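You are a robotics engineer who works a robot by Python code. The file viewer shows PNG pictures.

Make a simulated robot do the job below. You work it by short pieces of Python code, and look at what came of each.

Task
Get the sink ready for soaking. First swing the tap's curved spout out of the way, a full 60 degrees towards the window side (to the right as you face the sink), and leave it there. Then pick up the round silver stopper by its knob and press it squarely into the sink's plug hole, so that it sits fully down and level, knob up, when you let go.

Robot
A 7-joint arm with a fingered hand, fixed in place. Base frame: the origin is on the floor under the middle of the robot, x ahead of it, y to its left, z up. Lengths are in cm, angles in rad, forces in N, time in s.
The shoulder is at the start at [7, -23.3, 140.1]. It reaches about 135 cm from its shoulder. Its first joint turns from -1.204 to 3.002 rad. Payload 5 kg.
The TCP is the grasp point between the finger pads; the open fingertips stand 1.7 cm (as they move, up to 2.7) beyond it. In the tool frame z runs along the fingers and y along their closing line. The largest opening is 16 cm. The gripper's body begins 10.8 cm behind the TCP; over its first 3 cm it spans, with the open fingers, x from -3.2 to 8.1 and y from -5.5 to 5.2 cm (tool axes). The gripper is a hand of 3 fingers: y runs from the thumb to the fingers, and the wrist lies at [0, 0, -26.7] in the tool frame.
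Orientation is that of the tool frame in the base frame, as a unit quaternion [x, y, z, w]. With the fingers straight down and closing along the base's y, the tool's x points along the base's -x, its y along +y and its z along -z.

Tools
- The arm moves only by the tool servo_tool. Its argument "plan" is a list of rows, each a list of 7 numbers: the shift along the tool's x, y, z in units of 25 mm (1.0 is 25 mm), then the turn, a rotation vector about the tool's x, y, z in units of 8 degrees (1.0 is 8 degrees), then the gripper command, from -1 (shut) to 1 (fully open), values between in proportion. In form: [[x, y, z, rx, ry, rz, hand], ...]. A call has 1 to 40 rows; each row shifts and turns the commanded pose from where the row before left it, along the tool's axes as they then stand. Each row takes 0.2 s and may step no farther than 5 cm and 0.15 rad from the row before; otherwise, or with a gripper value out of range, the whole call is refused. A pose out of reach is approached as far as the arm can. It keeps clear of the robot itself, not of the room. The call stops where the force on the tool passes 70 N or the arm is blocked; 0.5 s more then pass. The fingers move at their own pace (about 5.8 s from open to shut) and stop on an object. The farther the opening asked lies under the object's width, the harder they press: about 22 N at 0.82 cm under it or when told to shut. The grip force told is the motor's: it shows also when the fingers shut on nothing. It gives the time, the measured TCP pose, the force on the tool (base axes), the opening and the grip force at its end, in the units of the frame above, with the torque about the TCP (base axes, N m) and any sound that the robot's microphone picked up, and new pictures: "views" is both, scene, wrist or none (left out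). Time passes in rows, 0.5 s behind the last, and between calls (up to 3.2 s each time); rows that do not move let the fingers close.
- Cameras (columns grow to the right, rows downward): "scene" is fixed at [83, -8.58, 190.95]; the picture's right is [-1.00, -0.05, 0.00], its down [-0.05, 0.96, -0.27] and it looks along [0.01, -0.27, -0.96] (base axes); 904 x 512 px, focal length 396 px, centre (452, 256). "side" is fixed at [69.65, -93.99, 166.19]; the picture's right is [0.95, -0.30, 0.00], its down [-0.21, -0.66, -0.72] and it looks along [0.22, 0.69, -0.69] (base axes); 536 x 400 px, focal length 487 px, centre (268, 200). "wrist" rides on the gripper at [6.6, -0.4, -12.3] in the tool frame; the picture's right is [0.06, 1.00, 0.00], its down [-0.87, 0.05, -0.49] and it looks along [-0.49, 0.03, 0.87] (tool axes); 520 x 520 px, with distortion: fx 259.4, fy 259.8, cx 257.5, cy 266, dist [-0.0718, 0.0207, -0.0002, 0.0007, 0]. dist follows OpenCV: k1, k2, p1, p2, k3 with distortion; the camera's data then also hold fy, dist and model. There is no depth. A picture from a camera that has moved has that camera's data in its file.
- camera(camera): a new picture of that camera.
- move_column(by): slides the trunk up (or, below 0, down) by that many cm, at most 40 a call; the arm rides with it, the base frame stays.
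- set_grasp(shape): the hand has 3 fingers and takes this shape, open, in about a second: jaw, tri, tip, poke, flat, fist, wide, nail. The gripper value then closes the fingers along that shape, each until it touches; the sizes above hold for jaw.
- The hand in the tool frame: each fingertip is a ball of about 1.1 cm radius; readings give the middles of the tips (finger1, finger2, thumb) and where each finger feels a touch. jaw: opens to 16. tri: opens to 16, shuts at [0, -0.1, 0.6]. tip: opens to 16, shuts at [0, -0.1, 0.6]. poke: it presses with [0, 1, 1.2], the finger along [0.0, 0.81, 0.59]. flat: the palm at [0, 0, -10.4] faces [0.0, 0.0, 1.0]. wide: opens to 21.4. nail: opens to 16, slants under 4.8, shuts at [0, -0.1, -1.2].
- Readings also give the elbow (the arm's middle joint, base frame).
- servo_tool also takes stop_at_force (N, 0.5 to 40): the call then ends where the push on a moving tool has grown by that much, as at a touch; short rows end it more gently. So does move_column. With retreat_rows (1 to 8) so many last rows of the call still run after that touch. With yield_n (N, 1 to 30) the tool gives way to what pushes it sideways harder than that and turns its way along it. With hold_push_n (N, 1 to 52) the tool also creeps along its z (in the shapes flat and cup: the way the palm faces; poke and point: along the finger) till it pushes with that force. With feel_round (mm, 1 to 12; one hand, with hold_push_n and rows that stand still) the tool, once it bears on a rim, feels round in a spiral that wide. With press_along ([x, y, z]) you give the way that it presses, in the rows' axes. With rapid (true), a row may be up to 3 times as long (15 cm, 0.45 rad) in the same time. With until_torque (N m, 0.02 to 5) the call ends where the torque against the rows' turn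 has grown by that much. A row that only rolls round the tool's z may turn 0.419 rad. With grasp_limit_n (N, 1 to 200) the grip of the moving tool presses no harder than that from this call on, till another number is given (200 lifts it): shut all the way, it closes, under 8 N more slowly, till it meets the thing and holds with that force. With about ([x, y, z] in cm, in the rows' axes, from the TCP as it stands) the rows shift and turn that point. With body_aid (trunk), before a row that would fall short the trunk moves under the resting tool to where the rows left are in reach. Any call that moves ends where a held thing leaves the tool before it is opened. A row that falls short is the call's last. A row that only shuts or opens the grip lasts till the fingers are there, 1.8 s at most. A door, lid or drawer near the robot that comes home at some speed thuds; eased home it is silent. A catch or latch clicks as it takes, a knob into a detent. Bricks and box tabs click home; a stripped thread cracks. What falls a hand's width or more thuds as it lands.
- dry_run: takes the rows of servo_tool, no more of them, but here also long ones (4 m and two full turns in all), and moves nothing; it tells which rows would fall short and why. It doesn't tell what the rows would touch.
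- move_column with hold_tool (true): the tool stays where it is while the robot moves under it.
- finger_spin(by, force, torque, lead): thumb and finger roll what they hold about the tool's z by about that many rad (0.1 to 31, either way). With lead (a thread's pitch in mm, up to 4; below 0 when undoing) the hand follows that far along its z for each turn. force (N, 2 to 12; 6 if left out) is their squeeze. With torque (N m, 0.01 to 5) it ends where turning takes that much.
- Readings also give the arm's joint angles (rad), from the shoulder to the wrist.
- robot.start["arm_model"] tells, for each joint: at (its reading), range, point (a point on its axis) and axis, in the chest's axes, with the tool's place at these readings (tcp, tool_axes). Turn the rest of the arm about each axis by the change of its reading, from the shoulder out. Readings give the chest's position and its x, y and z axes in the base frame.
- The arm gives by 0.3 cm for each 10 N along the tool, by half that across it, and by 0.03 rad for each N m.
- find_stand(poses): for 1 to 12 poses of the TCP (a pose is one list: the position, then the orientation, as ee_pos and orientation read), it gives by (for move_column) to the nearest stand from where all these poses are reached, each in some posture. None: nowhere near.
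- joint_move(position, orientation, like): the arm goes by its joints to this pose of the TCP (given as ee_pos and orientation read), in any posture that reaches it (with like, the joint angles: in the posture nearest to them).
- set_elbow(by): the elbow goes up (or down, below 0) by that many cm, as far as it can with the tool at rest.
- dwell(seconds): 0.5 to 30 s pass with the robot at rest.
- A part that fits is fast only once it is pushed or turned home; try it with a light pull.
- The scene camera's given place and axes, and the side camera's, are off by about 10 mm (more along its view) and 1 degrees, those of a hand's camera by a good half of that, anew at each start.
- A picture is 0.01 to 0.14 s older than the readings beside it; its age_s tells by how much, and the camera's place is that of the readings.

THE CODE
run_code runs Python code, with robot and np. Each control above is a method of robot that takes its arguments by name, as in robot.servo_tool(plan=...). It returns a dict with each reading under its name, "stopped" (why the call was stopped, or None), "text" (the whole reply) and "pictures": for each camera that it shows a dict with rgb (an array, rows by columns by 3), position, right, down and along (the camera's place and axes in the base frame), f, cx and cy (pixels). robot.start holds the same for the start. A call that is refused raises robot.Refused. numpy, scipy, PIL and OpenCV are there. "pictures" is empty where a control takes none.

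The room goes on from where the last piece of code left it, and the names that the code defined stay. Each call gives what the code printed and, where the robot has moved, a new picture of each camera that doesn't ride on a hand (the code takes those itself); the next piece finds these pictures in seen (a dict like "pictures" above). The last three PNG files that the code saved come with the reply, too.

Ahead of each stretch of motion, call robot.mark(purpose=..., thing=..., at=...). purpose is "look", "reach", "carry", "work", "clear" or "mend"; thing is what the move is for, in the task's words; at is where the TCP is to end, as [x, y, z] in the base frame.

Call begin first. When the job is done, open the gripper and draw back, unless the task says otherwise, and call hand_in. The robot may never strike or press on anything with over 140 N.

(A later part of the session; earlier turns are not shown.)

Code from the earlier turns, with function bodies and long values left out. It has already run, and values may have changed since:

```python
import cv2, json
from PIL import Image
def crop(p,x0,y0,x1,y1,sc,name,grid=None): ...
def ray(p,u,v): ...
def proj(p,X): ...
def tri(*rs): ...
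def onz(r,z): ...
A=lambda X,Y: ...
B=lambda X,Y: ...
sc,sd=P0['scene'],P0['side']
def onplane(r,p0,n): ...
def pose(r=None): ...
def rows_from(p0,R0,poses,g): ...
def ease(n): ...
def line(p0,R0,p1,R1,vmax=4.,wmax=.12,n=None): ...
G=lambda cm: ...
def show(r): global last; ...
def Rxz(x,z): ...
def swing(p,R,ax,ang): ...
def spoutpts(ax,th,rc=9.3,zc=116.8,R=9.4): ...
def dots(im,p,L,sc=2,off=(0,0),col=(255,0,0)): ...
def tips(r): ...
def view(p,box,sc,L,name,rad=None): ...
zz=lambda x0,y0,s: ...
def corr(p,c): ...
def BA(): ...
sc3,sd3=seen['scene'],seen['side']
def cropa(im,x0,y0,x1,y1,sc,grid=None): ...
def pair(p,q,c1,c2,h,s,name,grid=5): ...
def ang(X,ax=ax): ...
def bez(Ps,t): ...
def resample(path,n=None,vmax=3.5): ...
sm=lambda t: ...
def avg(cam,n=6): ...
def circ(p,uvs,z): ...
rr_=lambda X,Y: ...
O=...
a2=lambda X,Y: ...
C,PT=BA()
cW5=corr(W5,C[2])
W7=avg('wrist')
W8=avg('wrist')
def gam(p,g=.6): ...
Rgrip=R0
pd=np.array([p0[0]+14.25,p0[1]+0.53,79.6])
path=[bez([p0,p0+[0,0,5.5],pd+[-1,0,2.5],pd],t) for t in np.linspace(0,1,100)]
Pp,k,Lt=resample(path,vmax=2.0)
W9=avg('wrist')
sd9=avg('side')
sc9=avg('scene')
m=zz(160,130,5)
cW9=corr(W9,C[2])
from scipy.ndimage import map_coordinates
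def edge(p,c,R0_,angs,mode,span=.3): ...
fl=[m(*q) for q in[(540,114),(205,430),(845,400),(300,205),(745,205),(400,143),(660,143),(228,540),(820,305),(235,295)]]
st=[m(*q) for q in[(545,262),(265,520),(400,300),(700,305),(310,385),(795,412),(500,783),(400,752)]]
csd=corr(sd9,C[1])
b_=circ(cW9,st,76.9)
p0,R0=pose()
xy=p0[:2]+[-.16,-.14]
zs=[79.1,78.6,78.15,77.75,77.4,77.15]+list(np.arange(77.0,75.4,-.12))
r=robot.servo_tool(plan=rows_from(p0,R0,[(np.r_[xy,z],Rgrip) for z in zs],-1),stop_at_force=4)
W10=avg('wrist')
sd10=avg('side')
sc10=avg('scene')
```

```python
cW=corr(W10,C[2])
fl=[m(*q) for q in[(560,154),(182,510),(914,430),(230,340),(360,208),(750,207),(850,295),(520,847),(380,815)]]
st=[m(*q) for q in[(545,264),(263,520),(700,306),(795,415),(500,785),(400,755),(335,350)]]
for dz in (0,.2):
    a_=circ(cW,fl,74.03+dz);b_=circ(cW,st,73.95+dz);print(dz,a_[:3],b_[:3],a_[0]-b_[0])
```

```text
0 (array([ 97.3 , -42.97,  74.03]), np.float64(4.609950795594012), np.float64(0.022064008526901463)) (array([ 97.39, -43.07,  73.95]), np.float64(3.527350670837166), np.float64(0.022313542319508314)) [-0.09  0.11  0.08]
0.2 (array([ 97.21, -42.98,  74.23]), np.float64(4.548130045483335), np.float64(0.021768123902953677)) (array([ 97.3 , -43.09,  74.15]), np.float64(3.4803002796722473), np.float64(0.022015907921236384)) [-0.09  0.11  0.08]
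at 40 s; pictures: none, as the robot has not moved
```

```python
robot.mark(purpose='work',thing="round silver stopper",at=[97.36,-43.41,76.2])
rows=[[.07/2.5,.11/2.5,0,0,0,0,-1]]+[[0,0,0,0,0,0,-1]]*9
r=robot.servo_tool(plan=rows,hold_push_n=15);show(r)
r11=r;W11=avg('wrist');sd11=avg('side');sc11=avg('scene')
view(gam(corr(W11,C[2])),(160,130,380,350),5,tips(r),'w.png')
pair(gam(sd10),gam(sd11),(323,325),(323,325),30,10,'a.png')
```

```text
t: 42.0
ee_pos: [97.4, -43.51, 76.55]
orientation: [-0.001, 1.0, 0.0, 0.001]
force: [-1.9, -0.7, 13.2]
mean force: [-1.47, -0.96, 13.84]
wrist_torque: [0.01, 0.14, -0.02]
finger_gap: 0.85
gripper_force: 11.9
shape: jaw
fingertips: [[1.45, 1.47, 0.57], [-1.57, 1.1, 0.64], [0.0, -1.59, 0.4]]
touch: [[1.14, 1.05, 1.04], [-0.73, 0.82, 0.64], [0.08, -1.07, 0.9]]
joint angles: [1.456, 0.463, -2.169, 0.78, -1.007, 0.358, 0.459]
elbow: [57.97, -45.42, 132.45]
joints allow a turn about the tool's z of: [2.967, -3.665]
trunk travel left (down, up): [-79.4, 14.6]
chest position: [0.56, -0.4, 140.23]
chest axes: [[1.0, 0.0, -0.0043], [0.0, 1.0, 0.0036], [0.0043, -0.0036, 1.0]]
at 42 s; pictures: scene, side, w.png, a.png
```

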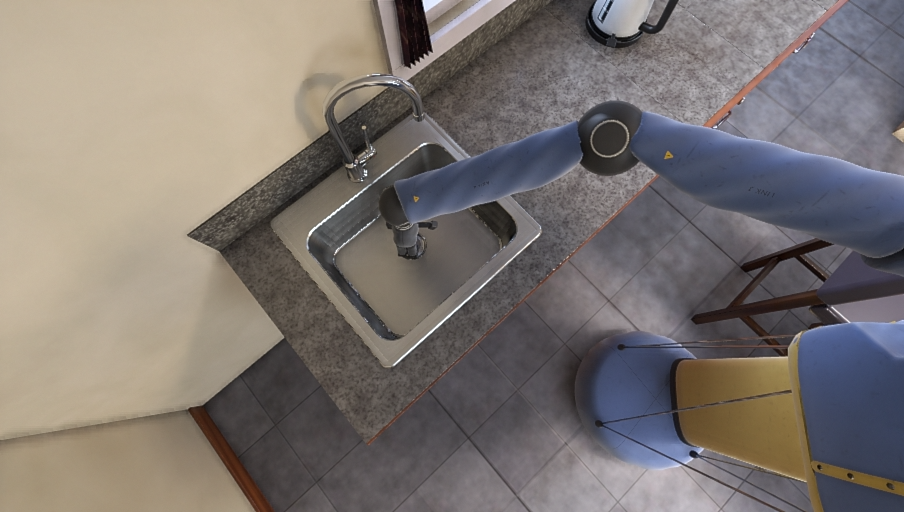

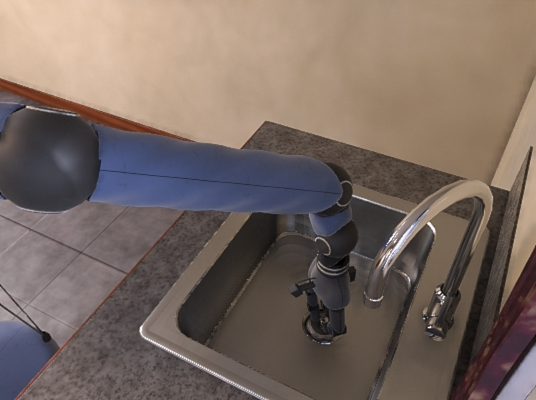

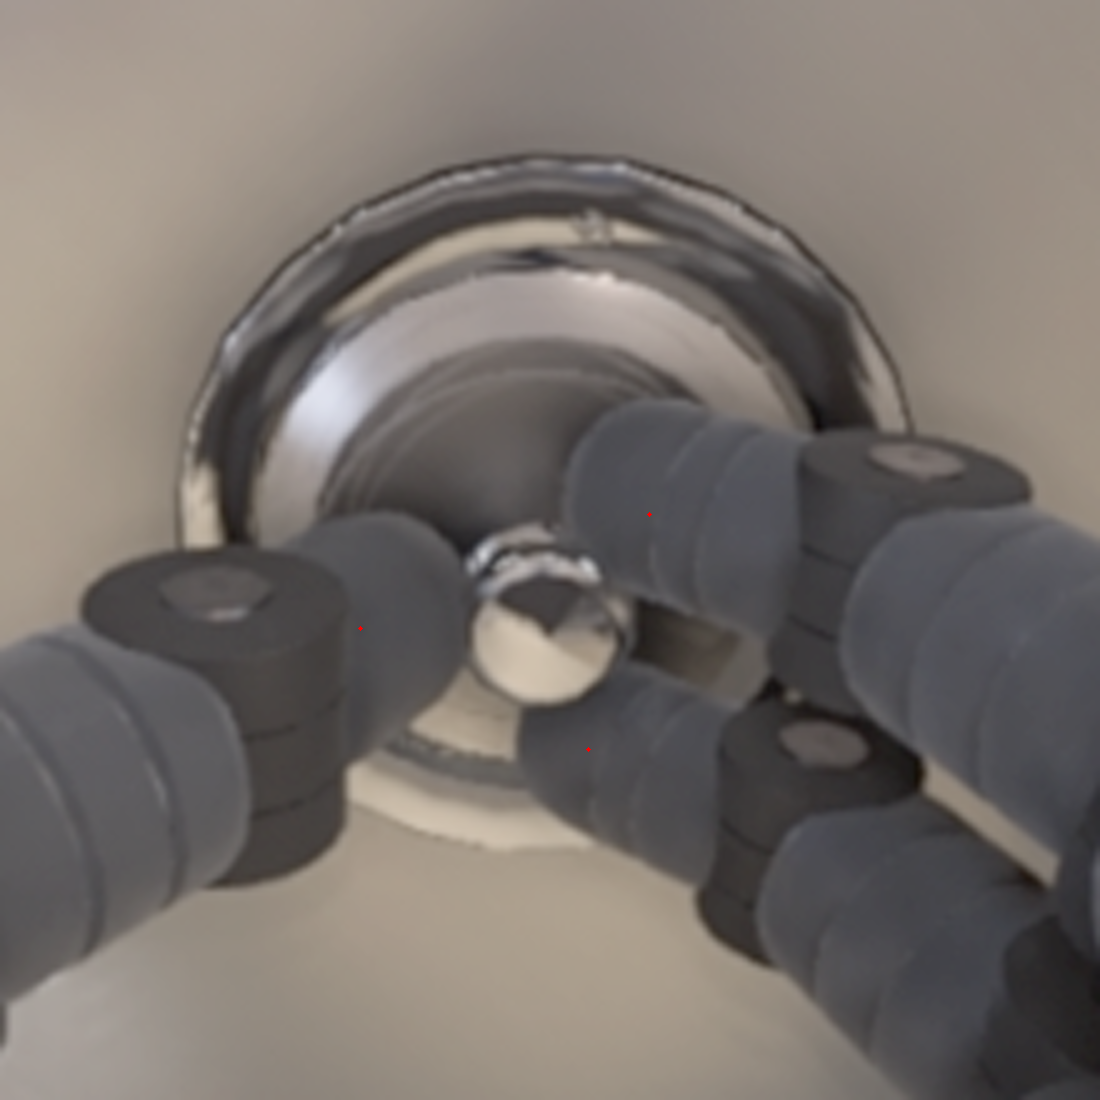

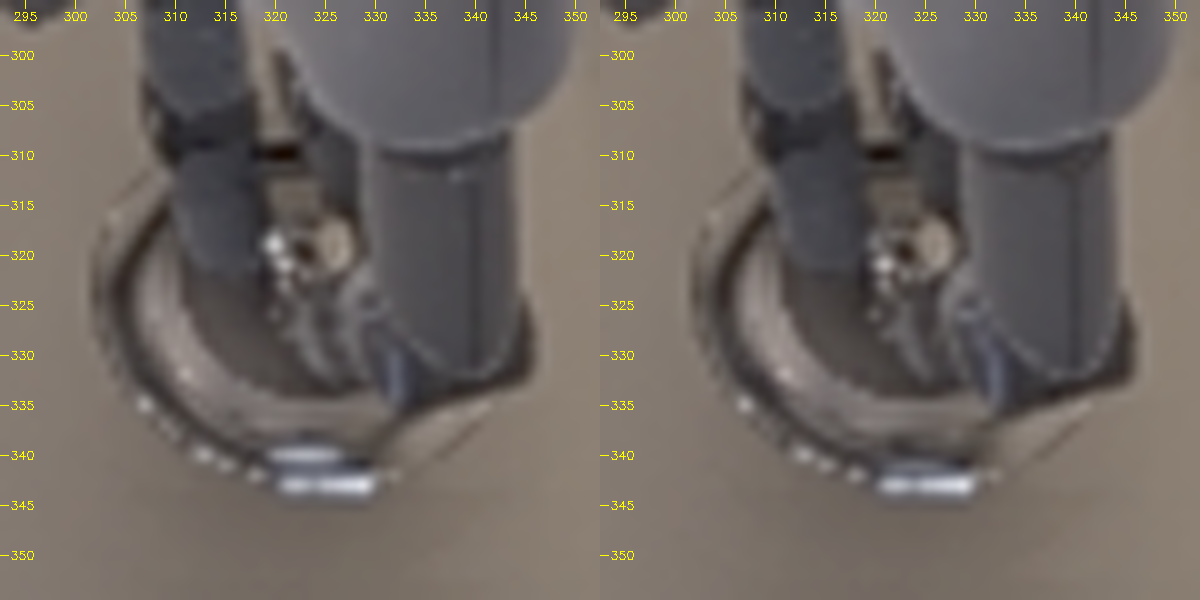

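```python
def rect(p,c,h=5.5,n=660):
    xs=np.linspace(-h,h,n);Y,X=np.meshgrid(xs,xs)
    Pw=np.c_[c[0]+X.ravel(),c[1]+Y.ravel(),np.full(n*n,c[2])]-p['position']
    cc_=np.c_[Pw@p['right'],Pw@p['down'],Pw@p['along']]
    K=np.array([[p['f'],0,p['cx']],[0,p.get('fy',p['f']),p['cy']],[0,0,1.]])
    uv=cv2.projectPoints(cc_,np.zeros(3),np.zeros(3),K,np.array(p.get('dist',np.zeros(5))))[0].reshape(n,n,2).astype(np.float32)
    im=cv2.remap(p['rgb'],uv[...,0],uv[...,1],cv2.INTER_CUBIC).copy()
    for R_ in (2.72,3.07,3.45,4.58):
        for t in np.linspace(0,6.283,36,endpoint=False):
            cv2.circle(im,(int(n/2+R_*n/2/h*np.cos(t)),int(n/2+R_*n/2/h*np.sin(t))),1,(255,0,0),-1)
    return im
Image.fromarray(np.vstack([np.hstack([rect(gam(cW5),[97.39,-43.1,74.03]),rect(gam(cW9),[97.32,-43.06,74.03])]),np.hstack([rect(gam(corr(W11,C[2])),[97.3,-42.97,74.03]),rect(gam(corr(W7,C[2])),[83.17,-43.48,74.17])])])).save('w.png')
```

```text
at 42 s; pictures: w.png
```

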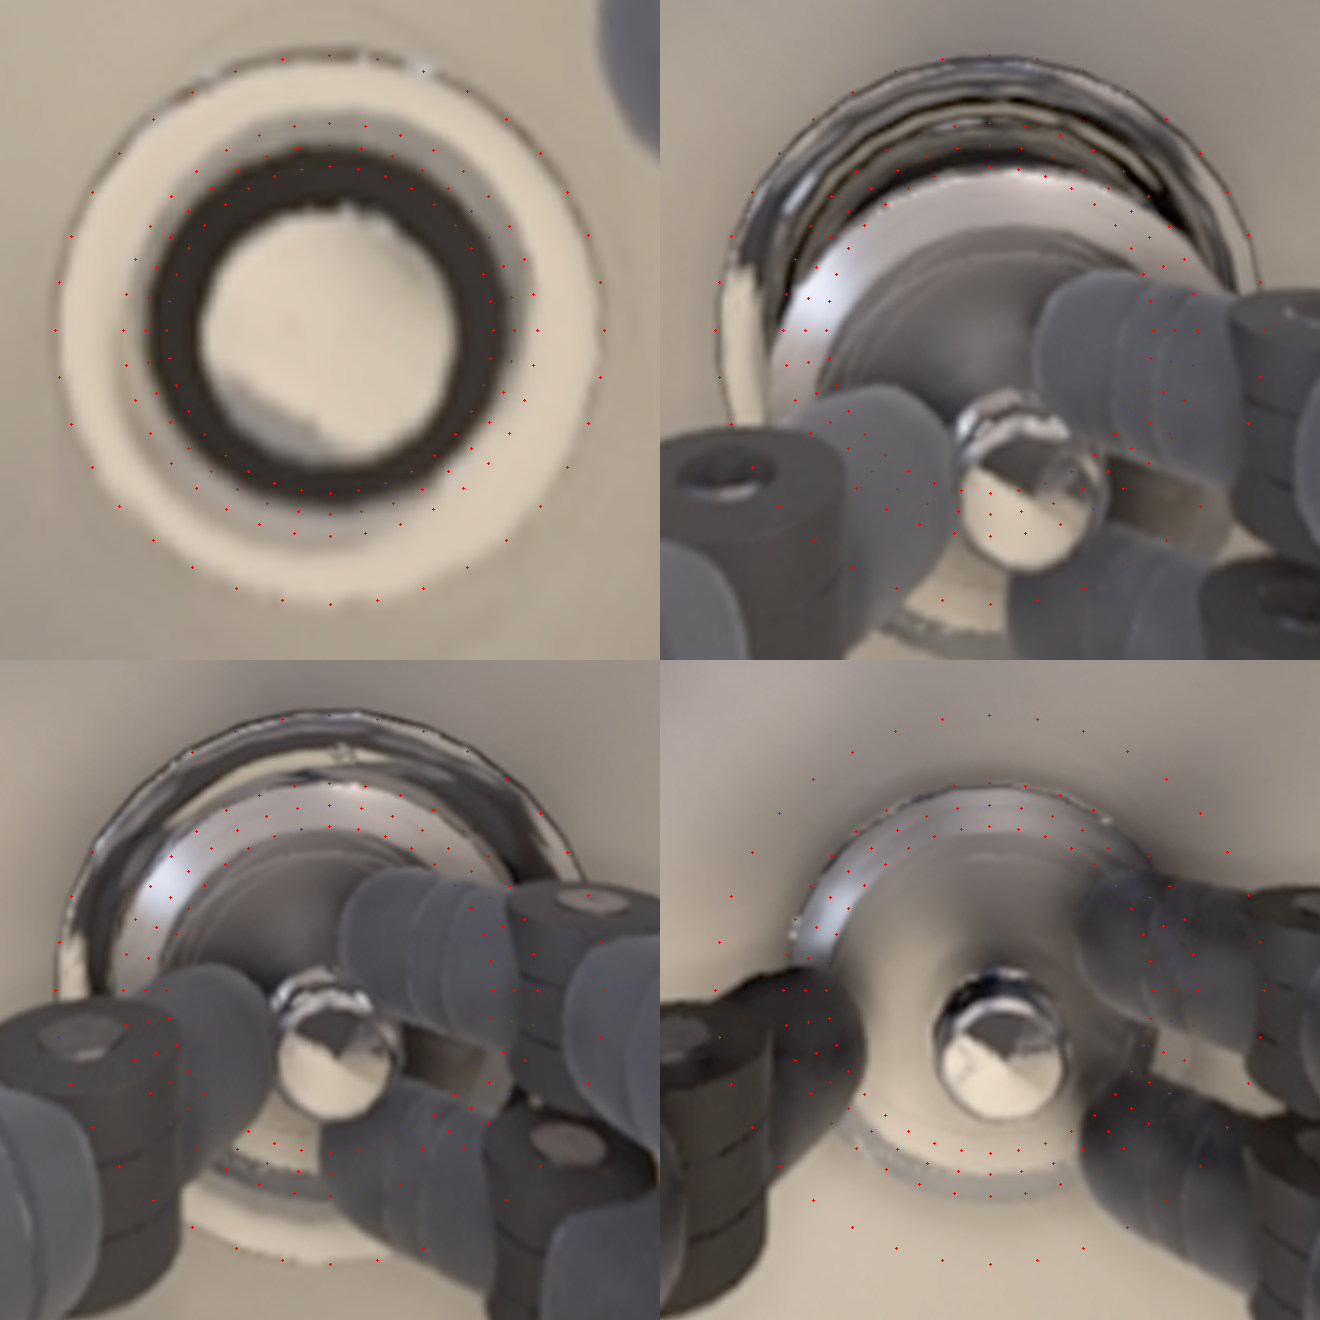

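```python
robot.mark(purpose='work',thing="round silver stopper",at=[97.38,-43.45,76.4])
r=robot.servo_tool(plan=[[0,0,0,0,0,0,-1]]*5,hold_push_n=25,feel_round=2);show(r)
r12=r;W12=avg('wrist');sd12=avg('side')
view(gam(corr(W12,C[2])),(160,130,380,350),5,tips(r),'w.png')
pair(gam(sd11),gam(sd12),(323,325),(323,325),30,10,'a.png')
```

```text
t: 58.5
ee_pos: [97.21, -43.4, 76.57]
orientation: [-0.001, 1.0, 0.0, 0.003]
force: [0.5, 0.2, 7.7]
mean force: [-0.54, 0.1, 3.95]
wrist_torque: [-0.04, 0.04, 0.01]
finger_gap: 0.86
gripper_force: 11.6
shape: jaw
fingertips: [[1.45, 1.47, 0.57], [-1.57, 1.1, 0.64], [0.0, -1.59, 0.4]]
touch: [[1.2, 0.96, 0.94], [-0.87, 0.79, 0.57], [0.11, -0.98, 0.82]]
joint angles: [1.449, 0.475, -2.133, 0.792, -1.023, 0.325, 0.447]
elbow: [57.8, -45.92, 132.2]
joints allow a turn about the tool's z of: [2.967, -3.665]
the tool went since the first touch: [-0.14, 0.15, -0.01]
trunk travel left (down, up): [-79.4, 14.6]
chest position: [0.7, -0.47, 140.44]
chest axes: [[1.0, 0.0, -0.0049], [0.0, 1.0, 0.0037], [0.0049, -0.0037, 1.0]]
at 58 s; pictures: scene, side, w.png, a.png
```

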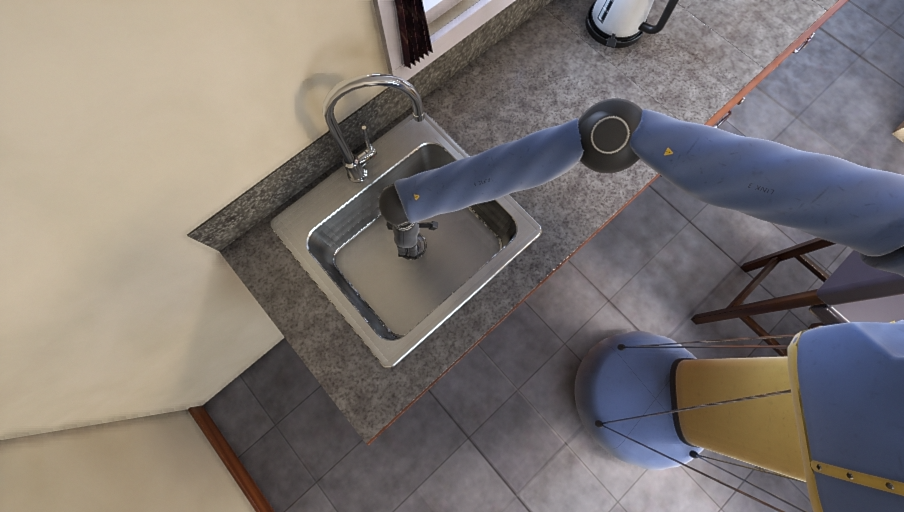

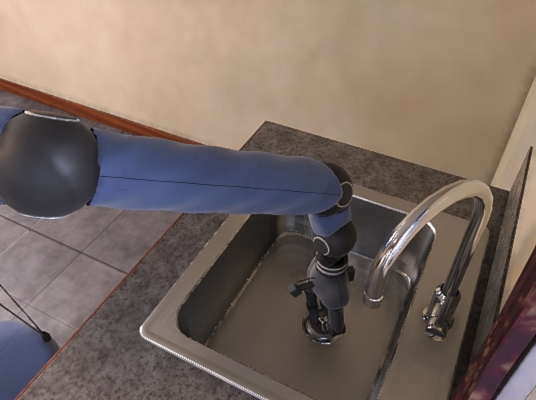

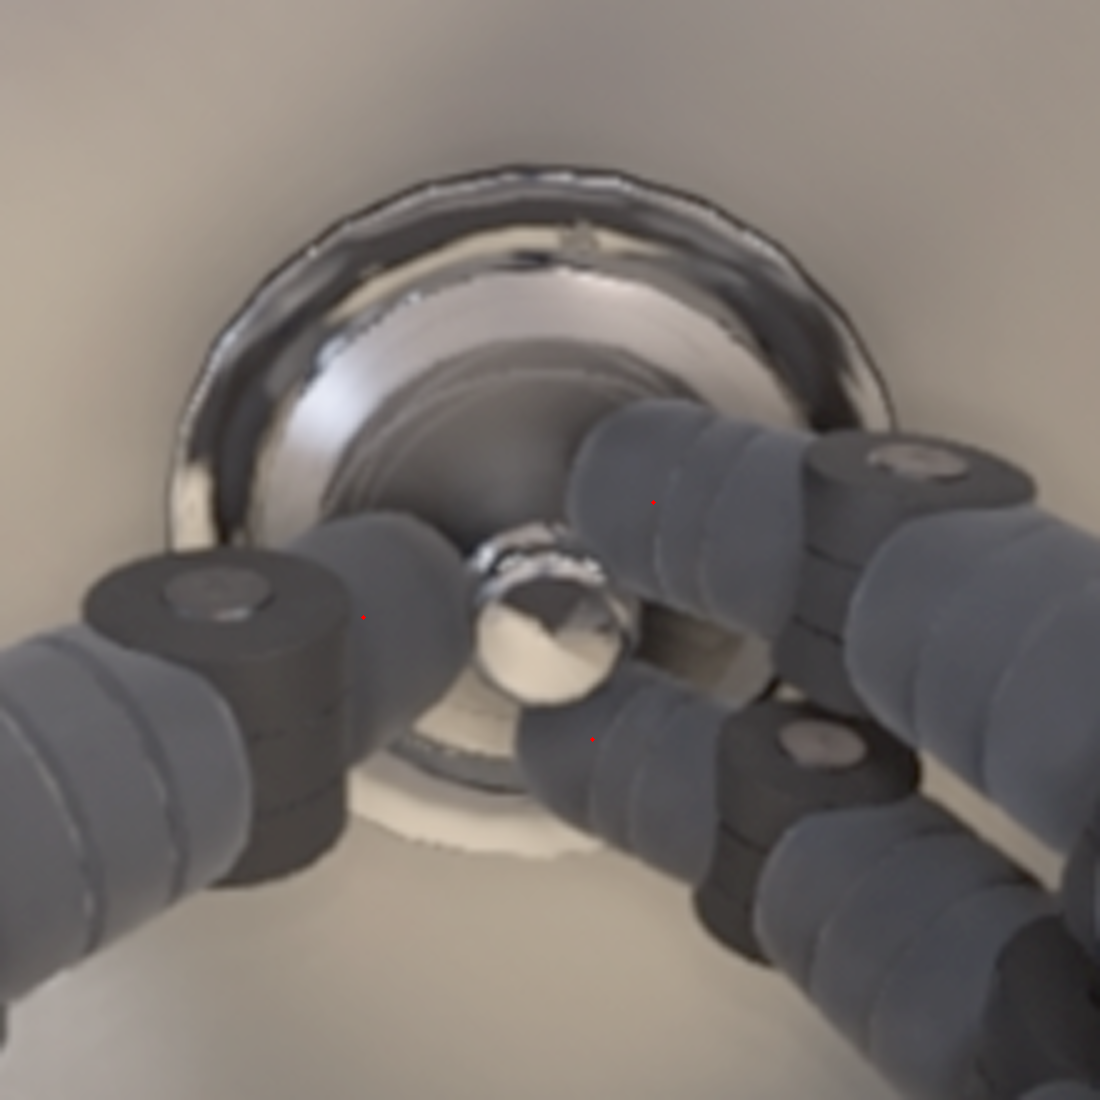

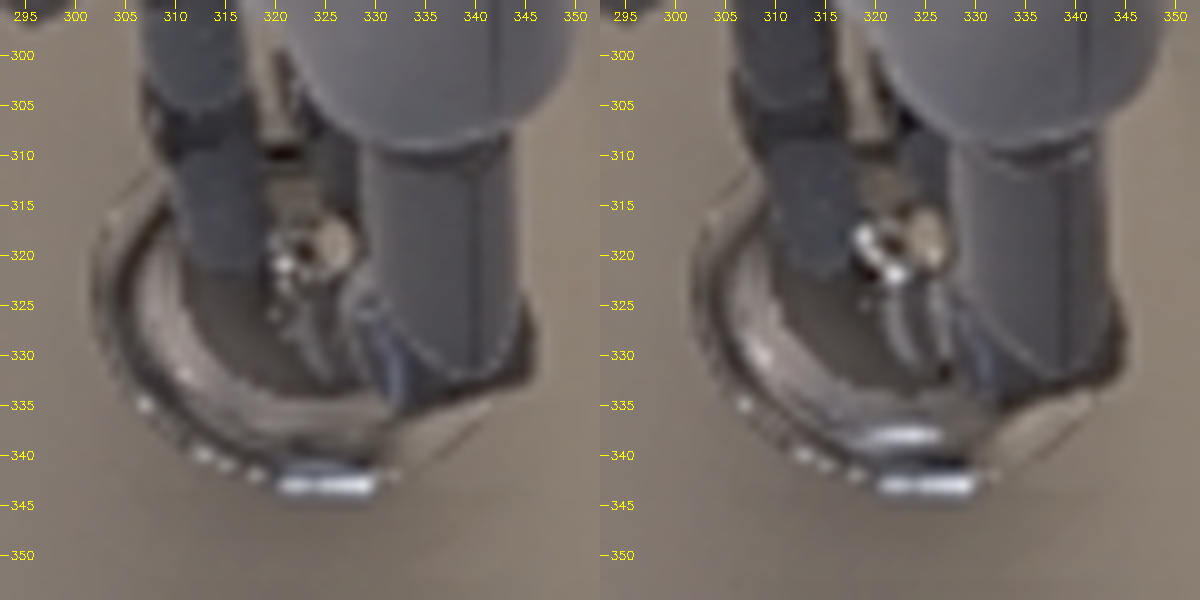

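```python
cW=corr(W12,C[2])
fl=[m(*q) for q in[(545,165),(168,510),(893,420),(215,345),(315,243),(430,182),(735,215),(840,310),(510,857),(380,832)]]
st=[m(*q) for q in[(545,267),(262,520),(700,308),(795,416),(500,789),(400,758),(335,350)]]
for dz in (0,.2):
    a_=circ(cW,fl,74.03+dz);b_=circ(cW,st,74.0+dz);print(dz,a_[:3],b_[:3],a_[0]-b_[0])
Image.fromarray(np.hstack([rect(gam(corr(W11,C[2])),[97.3,-42.97,74.03]),rect(gam(cW),circ(cW,fl,74.03)[0])])).save('w.png')
Image.fromarray(np.hstack([rect(gam(corr(q,C[1])),[97.36,-43.16,74.03]) for q in (sd11,sd12)])).save('a.png')
```

```text
0 (array([ 97.34, -43.01,  74.03]), np.float64(4.64731157154122), np.float64(0.030052556963945206)) (array([ 97.3 , -42.96,  74.  ]), np.float64(3.5351415623600464), np.float64(0.022625564001564177)) [ 0.04 -0.05  0.03]
0.2 (array([ 97.26, -43.02,  74.23]), np.float64(4.585114157865307), np.float64(0.029650347796617516)) (array([ 97.21, -42.97,  74.2 ]), np.float64(3.487923695771392), np.float64(0.02232336086664851)) [ 0.04 -0.05  0.03]
at 58 s; pictures: w.png, a.png
```

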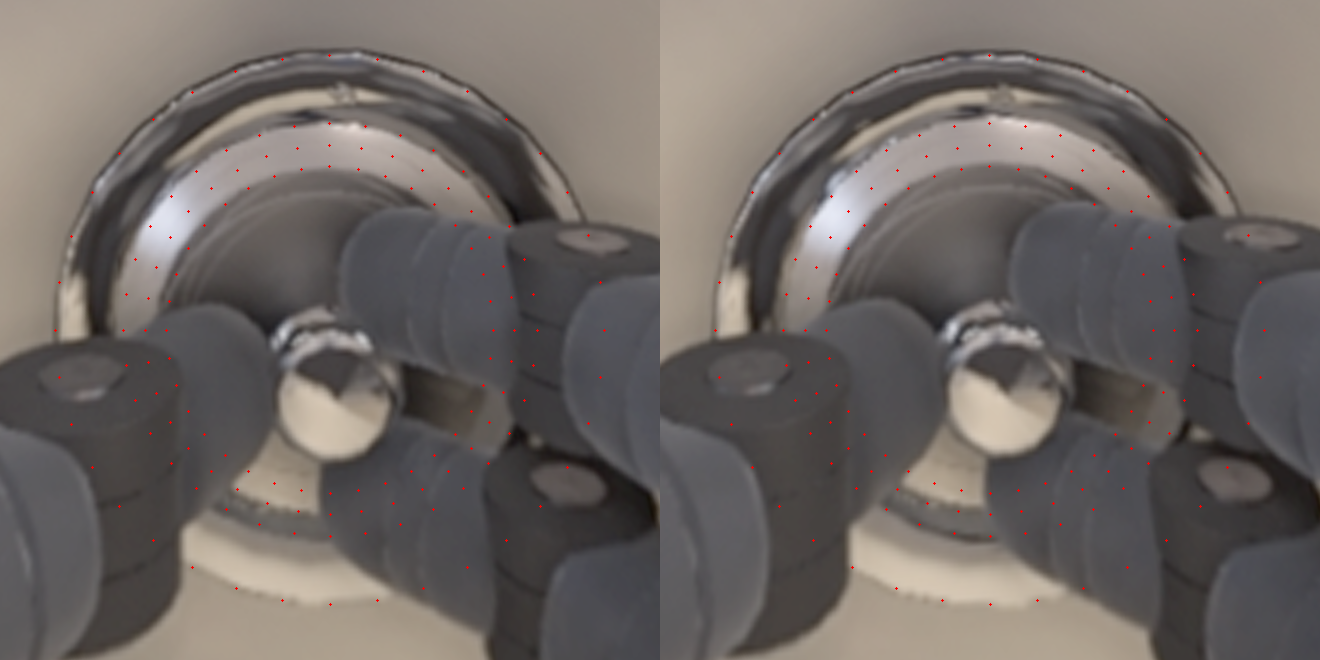

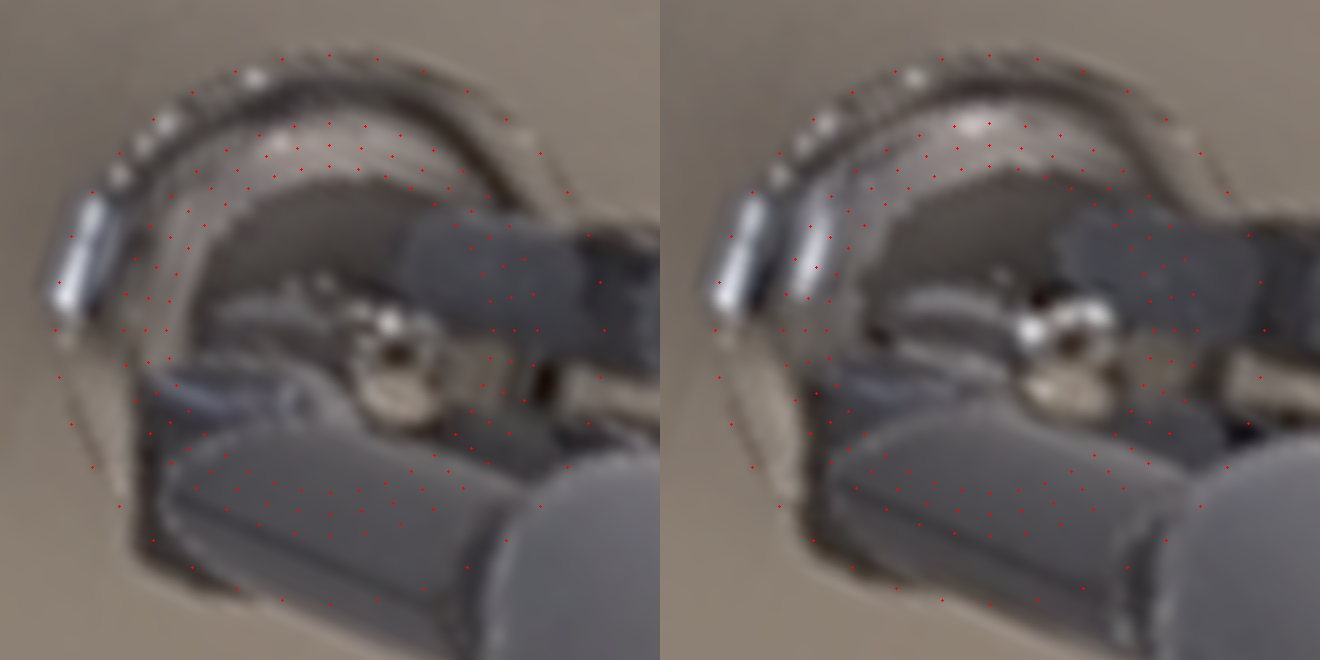

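```python
robot.mark(purpose='work',thing="round silver stopper",at=[97.25,-43.43,76.45])
r=robot.servo_tool(plan=[[0,0,0,0,0,0,-1]]*8,hold_push_n=28);show(r)
r13=r;W13=avg('wrist');sd13=avg('side')
view(gam(corr(W13,C[2])),(160,130,380,350),5,tips(r),'w.png')
```

```text
t: 60.2
ee_pos: [97.3, -43.5, 76.48]
orientation: [0.001, 1.0, -0.002, 0.0]
force: [-4.8, -0.2, 26.4]
mean force: [-4.16, 0.42, 25.55]
wrist_torque: [-0.09, 0.27, -0.04]
finger_gap: 1.05
gripper_force: 12.1
shape: jaw
fingertips: [[1.53, 1.54, 0.56], [-1.49, 1.13, 0.5], [-0.05, -1.52, 0.34]]
touch: [[1.3, 1.21, 1.26], [-0.8, 0.77, 0.44], [0.0, -1.29, 1.15]]
joint angles: [1.442, 0.459, -2.138, 0.761, -1.03, 0.34, 0.435]
elbow: [58.51, -45.05, 131.63]
joints allow a turn about the tool's z of: [2.967, -3.665]
trunk travel left (down, up): [-79.4, 14.6]
chest position: [0.52, -0.38, 140.28]
chest axes: [[1.0, 0.0, -0.0028], [0.0, 1.0, 0.0029], [0.0028, -0.0029, 1.0]]
at 60 s; pictures: scene, side, w.png
```

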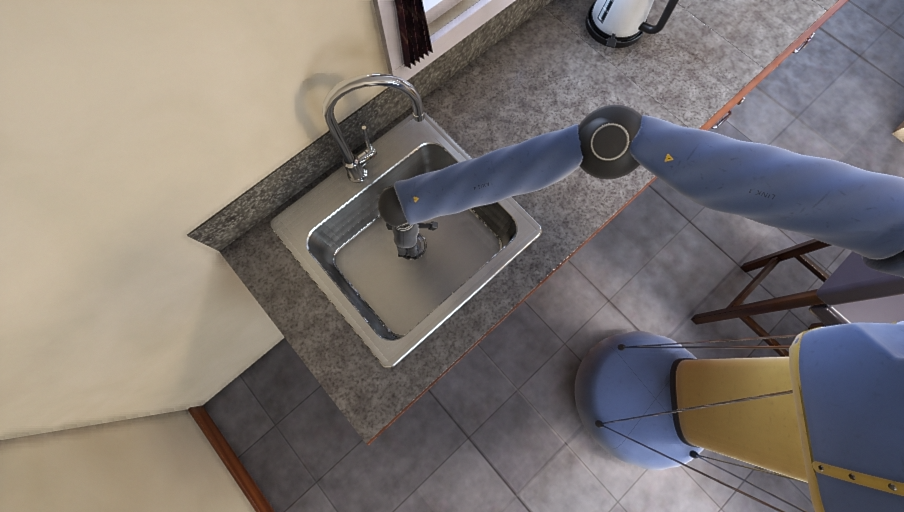

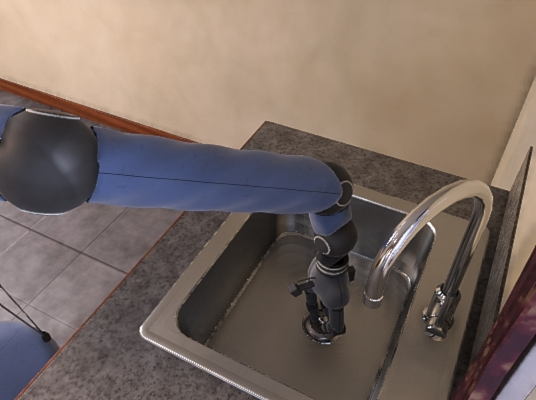

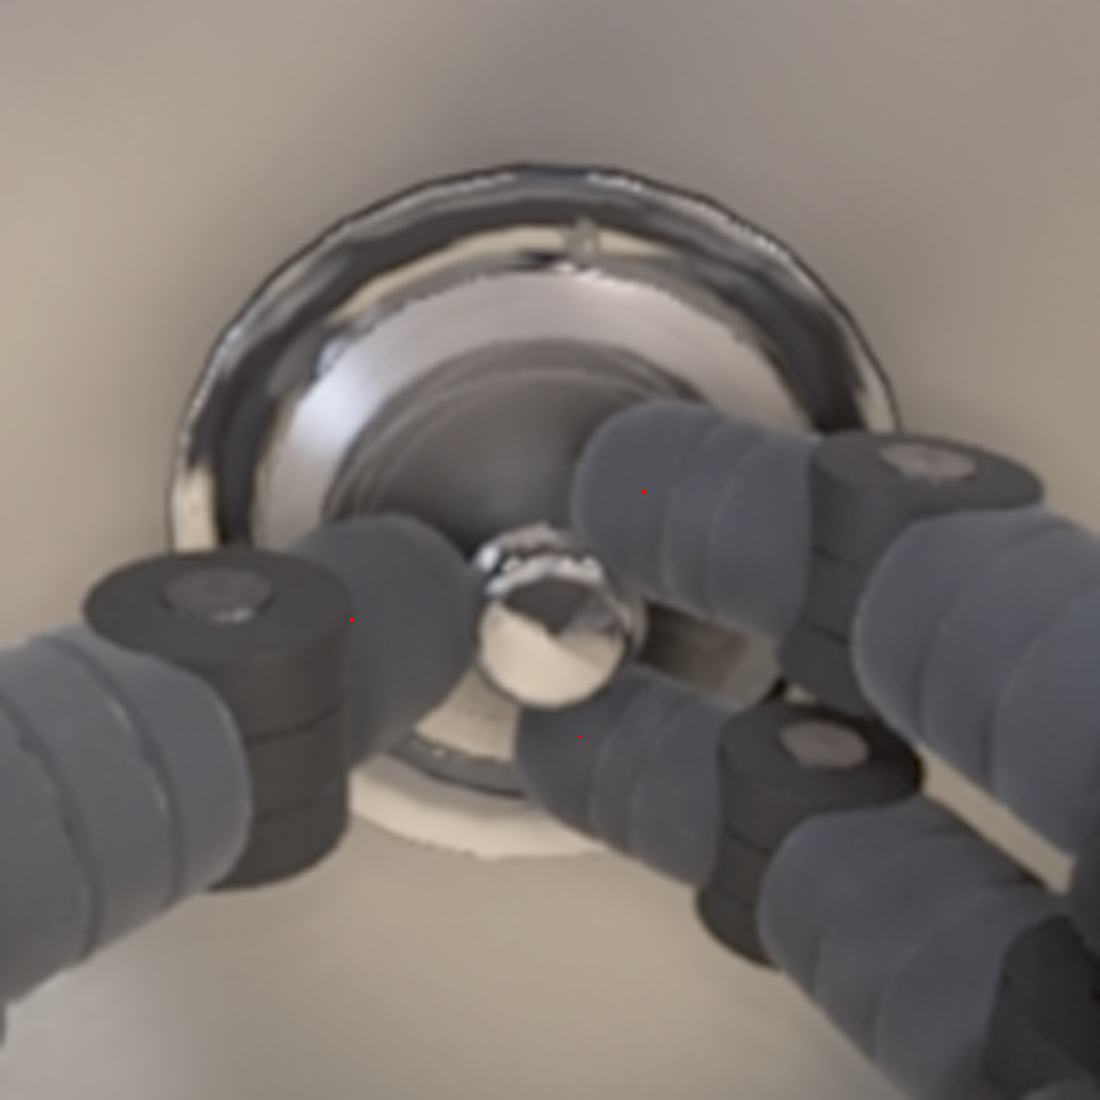

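```python
robot.mark(purpose='clear',thing="round silver stopper",at=[97.3,-43.5,82])
r=robot.servo_tool(plan=[[0,0,0,0,0,0,-1]]*4,hold_push_n=2);show(r)
if r['force'][2]<6:
    p0,R0=pose()
    rows=[[0,0,-.06/2.5,0,0,0,G(3.4)],[0,0,0,0,0,0,G(3.4)]]+rows_from(p0,R0,line(p0,R0,p0+[0,0,5.5],R0,vmax=1.5),G(4.5))
    r=robot.servo_tool(plan=rows);show(r)
r14=r;W14=avg('wrist');sd14=avg('side')
view(gam(corr(W14,C[2])),(160,110,380,330),5,[],'w.png')
```

```text
t: 61.2
ee_pos: [97.28, -43.43, 76.56]
orientation: [0.0, 1.0, -0.001, 0.002]
force: [1.3, 0.1, 1.0]
mean force: [-1.43, 0.22, 8.5]
wrist_torque: [-0.03, 0.04, 0.03]
finger_gap: 0.93
gripper_force: 11.4
shape: jaw
fingertips: [[1.57, 1.48, 0.57], [-1.49, 1.13, 0.5], [-0.05, -1.52, 0.34]]
touch: [[1.15, 1.0, 0.76], [-0.82, 0.84, 0.41], [0.11, -0.64, 0.56]]
joint angles: [1.45, 0.476, -2.129, 0.796, -1.028, 0.321, 0.443]
elbow: [57.64, -46.23, 132.19]
joints allow a turn about the tool's z of: [2.967, -3.665]
trunk travel left (down, up): [-79.4, 14.6]
chest position: [0.71, -0.56, 140.18]
chest axes: [[1.0, 0.0001, -0.0057], [-0.0001, 1.0, 0.0041], [0.0057, -0.0041, 1.0]]
t: 64.0
ee_pos: [97.2, -43.5, 82.04]
orientation: [0.0, 1.0, -0.001, 0.003]
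force: [0.0, -0.2, -0.4]
wrist_torque: [-0.03, -0.06, 0.03]
finger_gap: 4.56
gripper_force: 0.0
shape: jaw
fingertips: [[1.48, 3.27, 0.61], [-1.42, 3.27, 0.53], [-0.03, -3.38, 0.46]]
joint angles: [1.522, 0.524, -2.103, 0.892, -1.087, 0.293, 0.457]
elbow: [56.77, -48.53, 136.38]
joints allow a turn about the tool's z of: [2.793, -3.665]
trunk travel left (down, up): [-79.4, 14.6]
chest position: [0.7, -0.58, 140.2]
chest axes: [[1.0, 0.0, -0.0056], [0.0, 1.0, 0.0043], [0.0056, -0.0043, 1.0]]
at 64 s; pictures: scene, side, w.png
```

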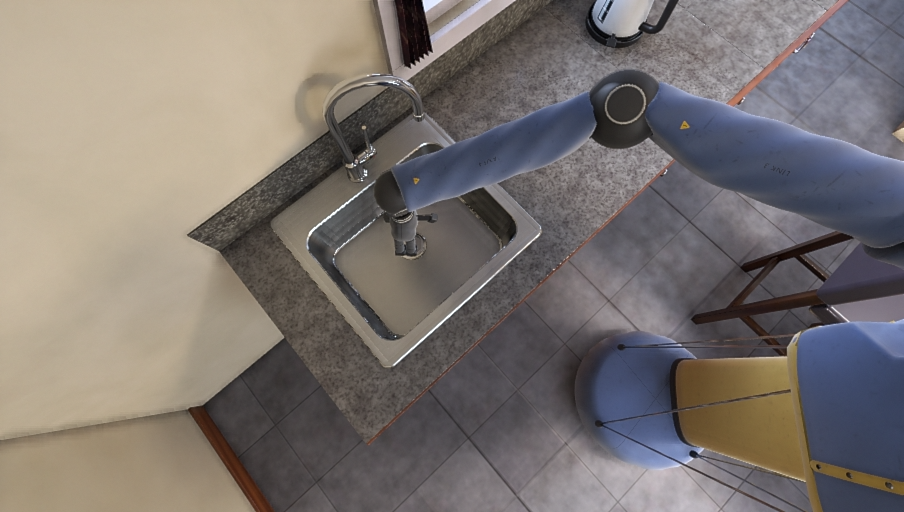

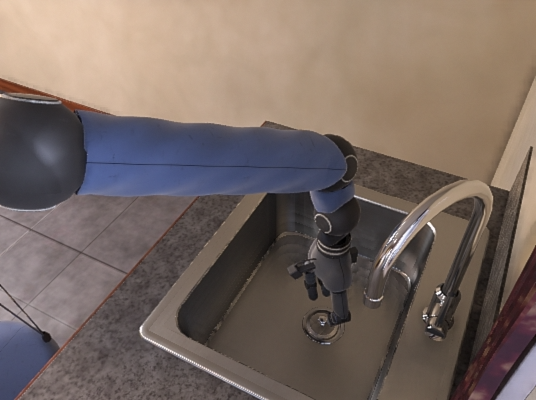

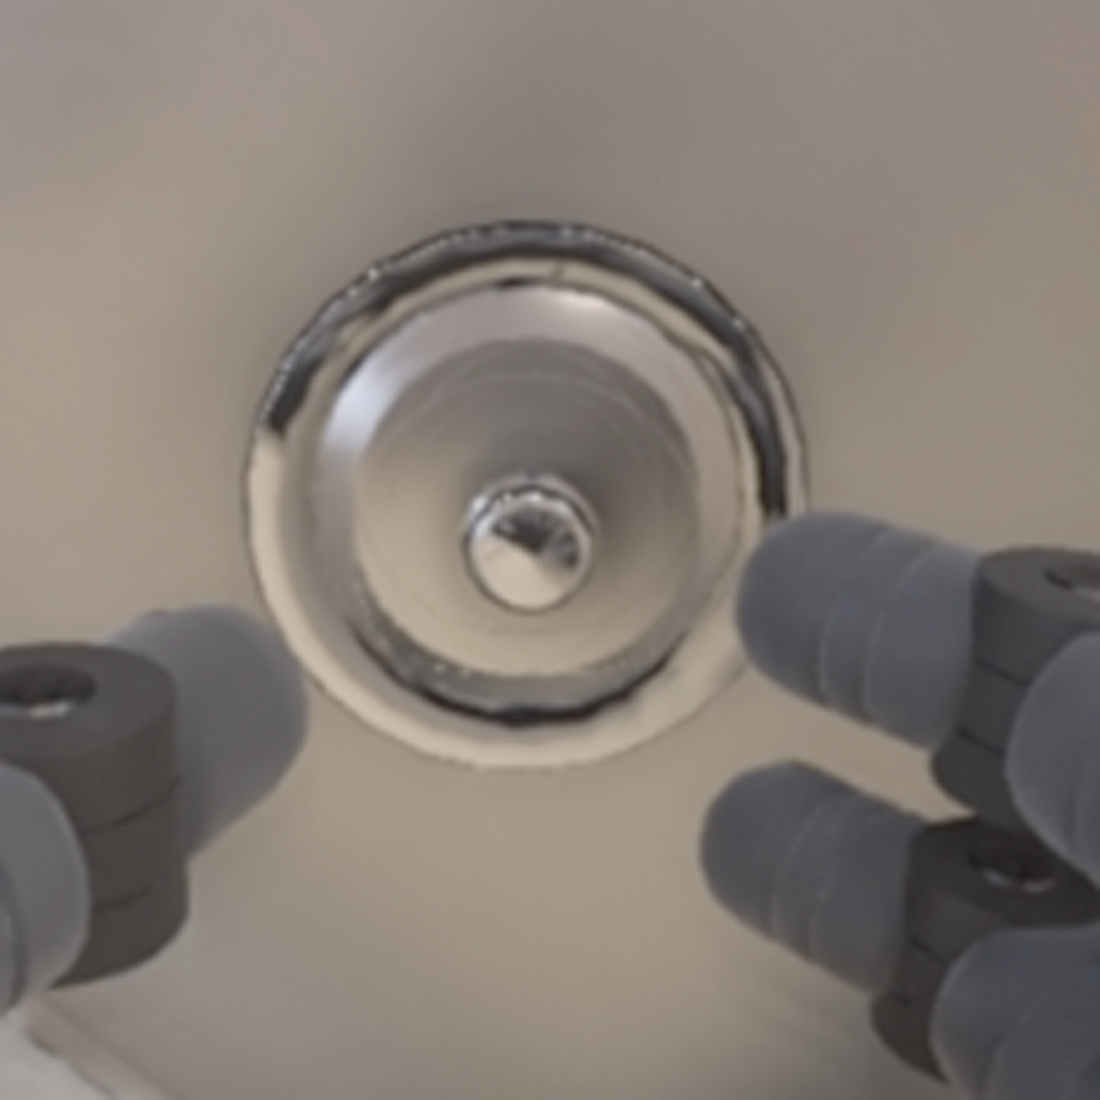

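```python
p0,R0=pose();pe=np.array([84,-33,112.])
Pp,k,Lt=resample([bez([p0,p0+[0,0,18],pe],t) for t in np.linspace(0,1,100)],vmax=3.5)
robot.mark(purpose='clear',thing="sink",at=pe.tolist())
r=robot.servo_tool(plan=rows_from(p0,R0,[(p,R0) for p in Pp],list(np.linspace(G(5),G(12),len(Pp)))));show(r)
sdE=avg('side');scE=avg('scene')
pair(gam(scE),gam(sdE),(411,245),(323,325),28,10,'a.png')
pair(sd3,sdE,(410,295),(410,295),60,5,'b.png',10)
pair(sc,scE,(375,130),(375,130),70,4,'c.png',20)
```

```text
t: 67.8
ee_pos: [84.14, -33.0, 112.09]
orientation: [0.0, 1.0, -0.001, 0.001]
force: [-0.7, -0.2, -0.5]
wrist_torque: [0.01, -0.01, -0.01]
finger_gap: 11.71
gripper_force: 0.1
shape: jaw
fingertips: [[1.55, 7.0, 0.72], [-1.57, 7.04, 0.65], [-0.05, -7.2, 0.49]]
joint angles: [2.004, 0.691, -2.114, 1.595, -1.307, 0.312, 0.857]
elbow: [49.1, -56.56, 157.64]
joints allow a turn about the tool's z of: [2.094, -4.014]
trunk travel left (down, up): [-79.4, 14.6]
chest position: [0.68, -0.65, 140.32]
chest axes: [[1.0, 0.0, -0.0049], [0.0, 1.0, 0.0044], [0.0049, -0.0044, 1.0]]
at 68 s; pictures: scene, side, a.png, b.png, c.png
```

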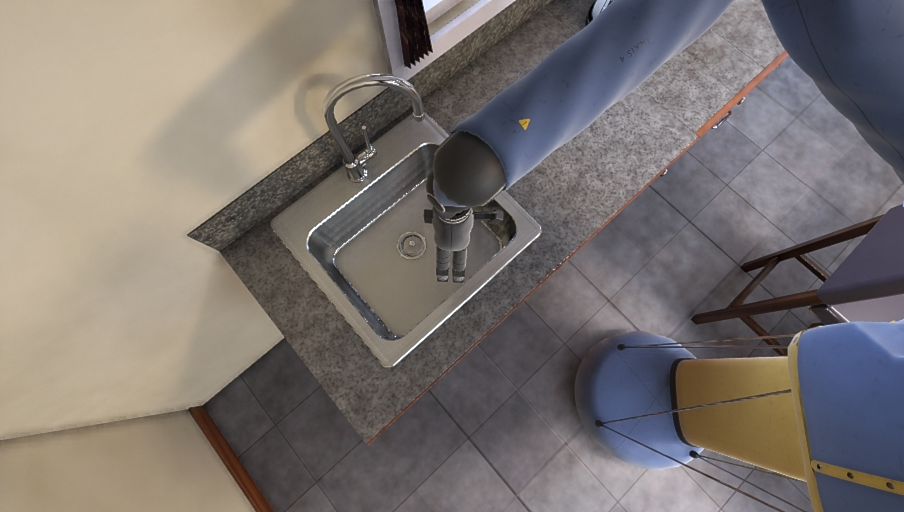

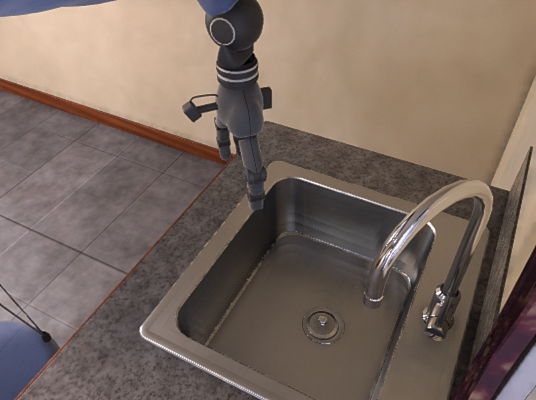

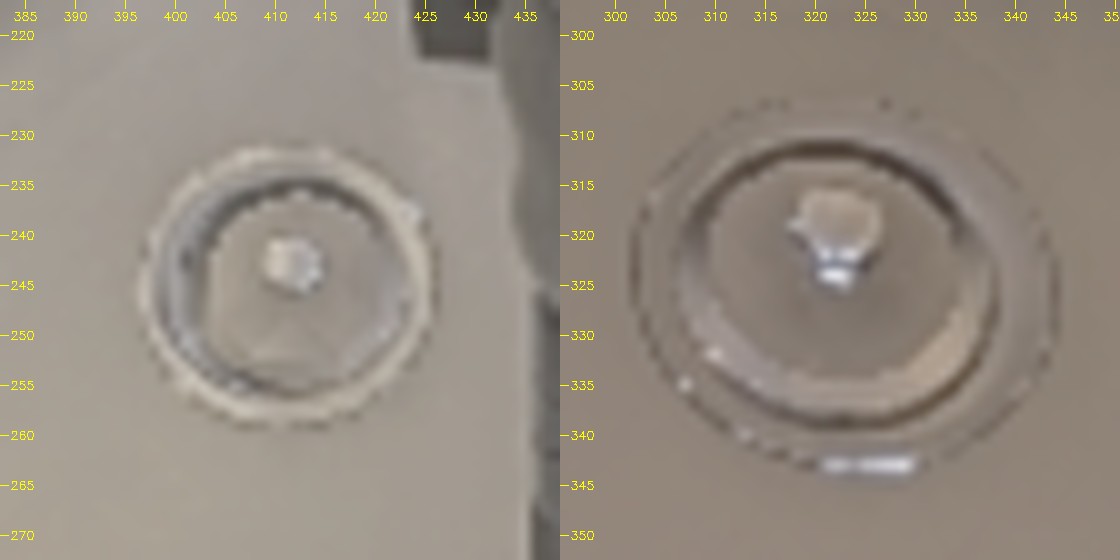

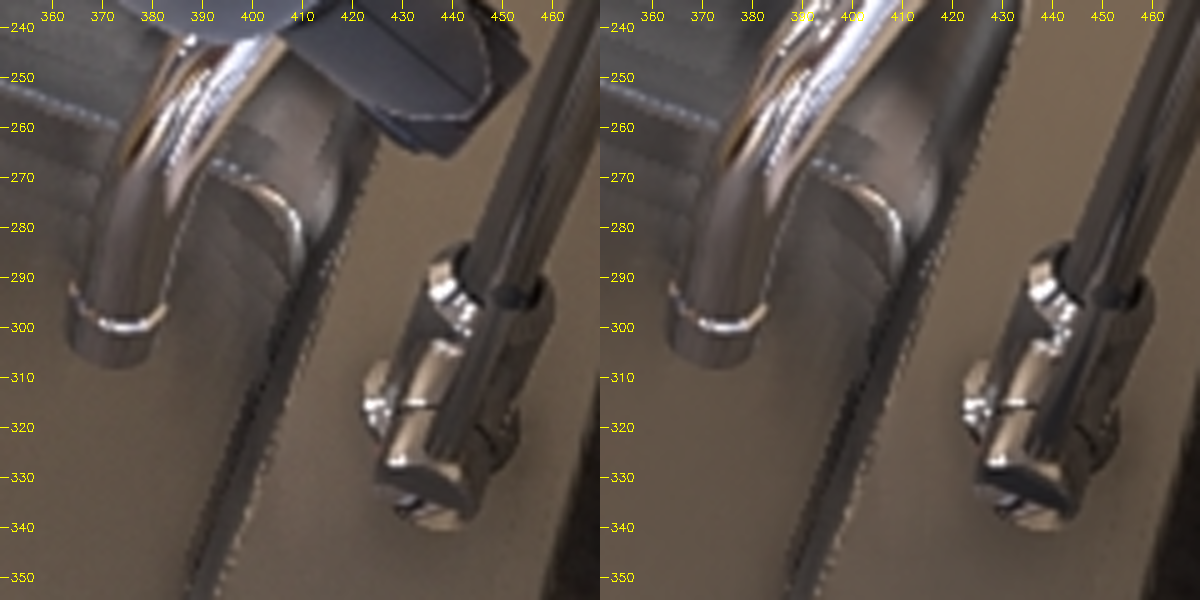

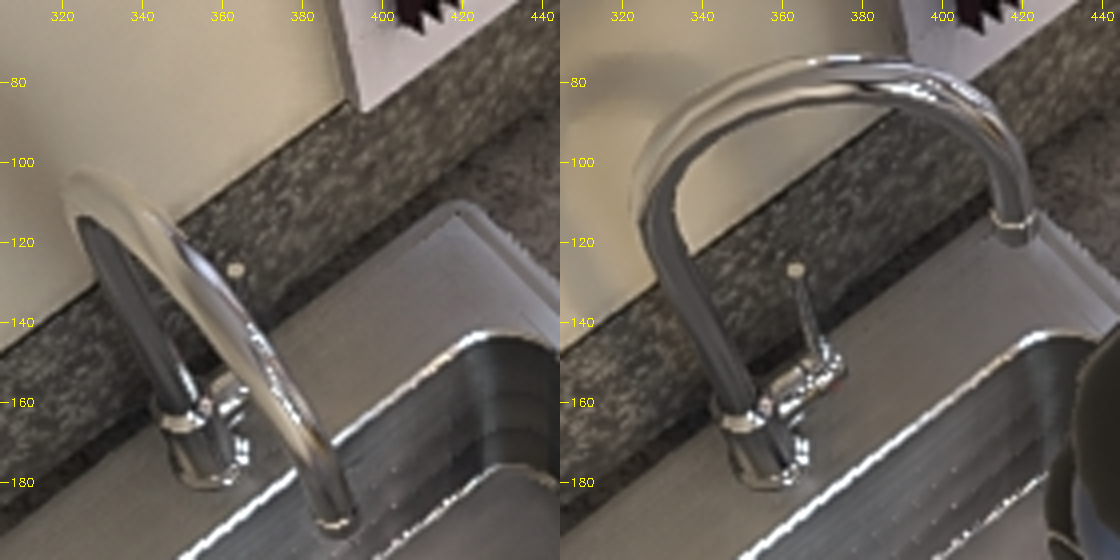

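Request:
hand_in()

```text
Handed in.
```

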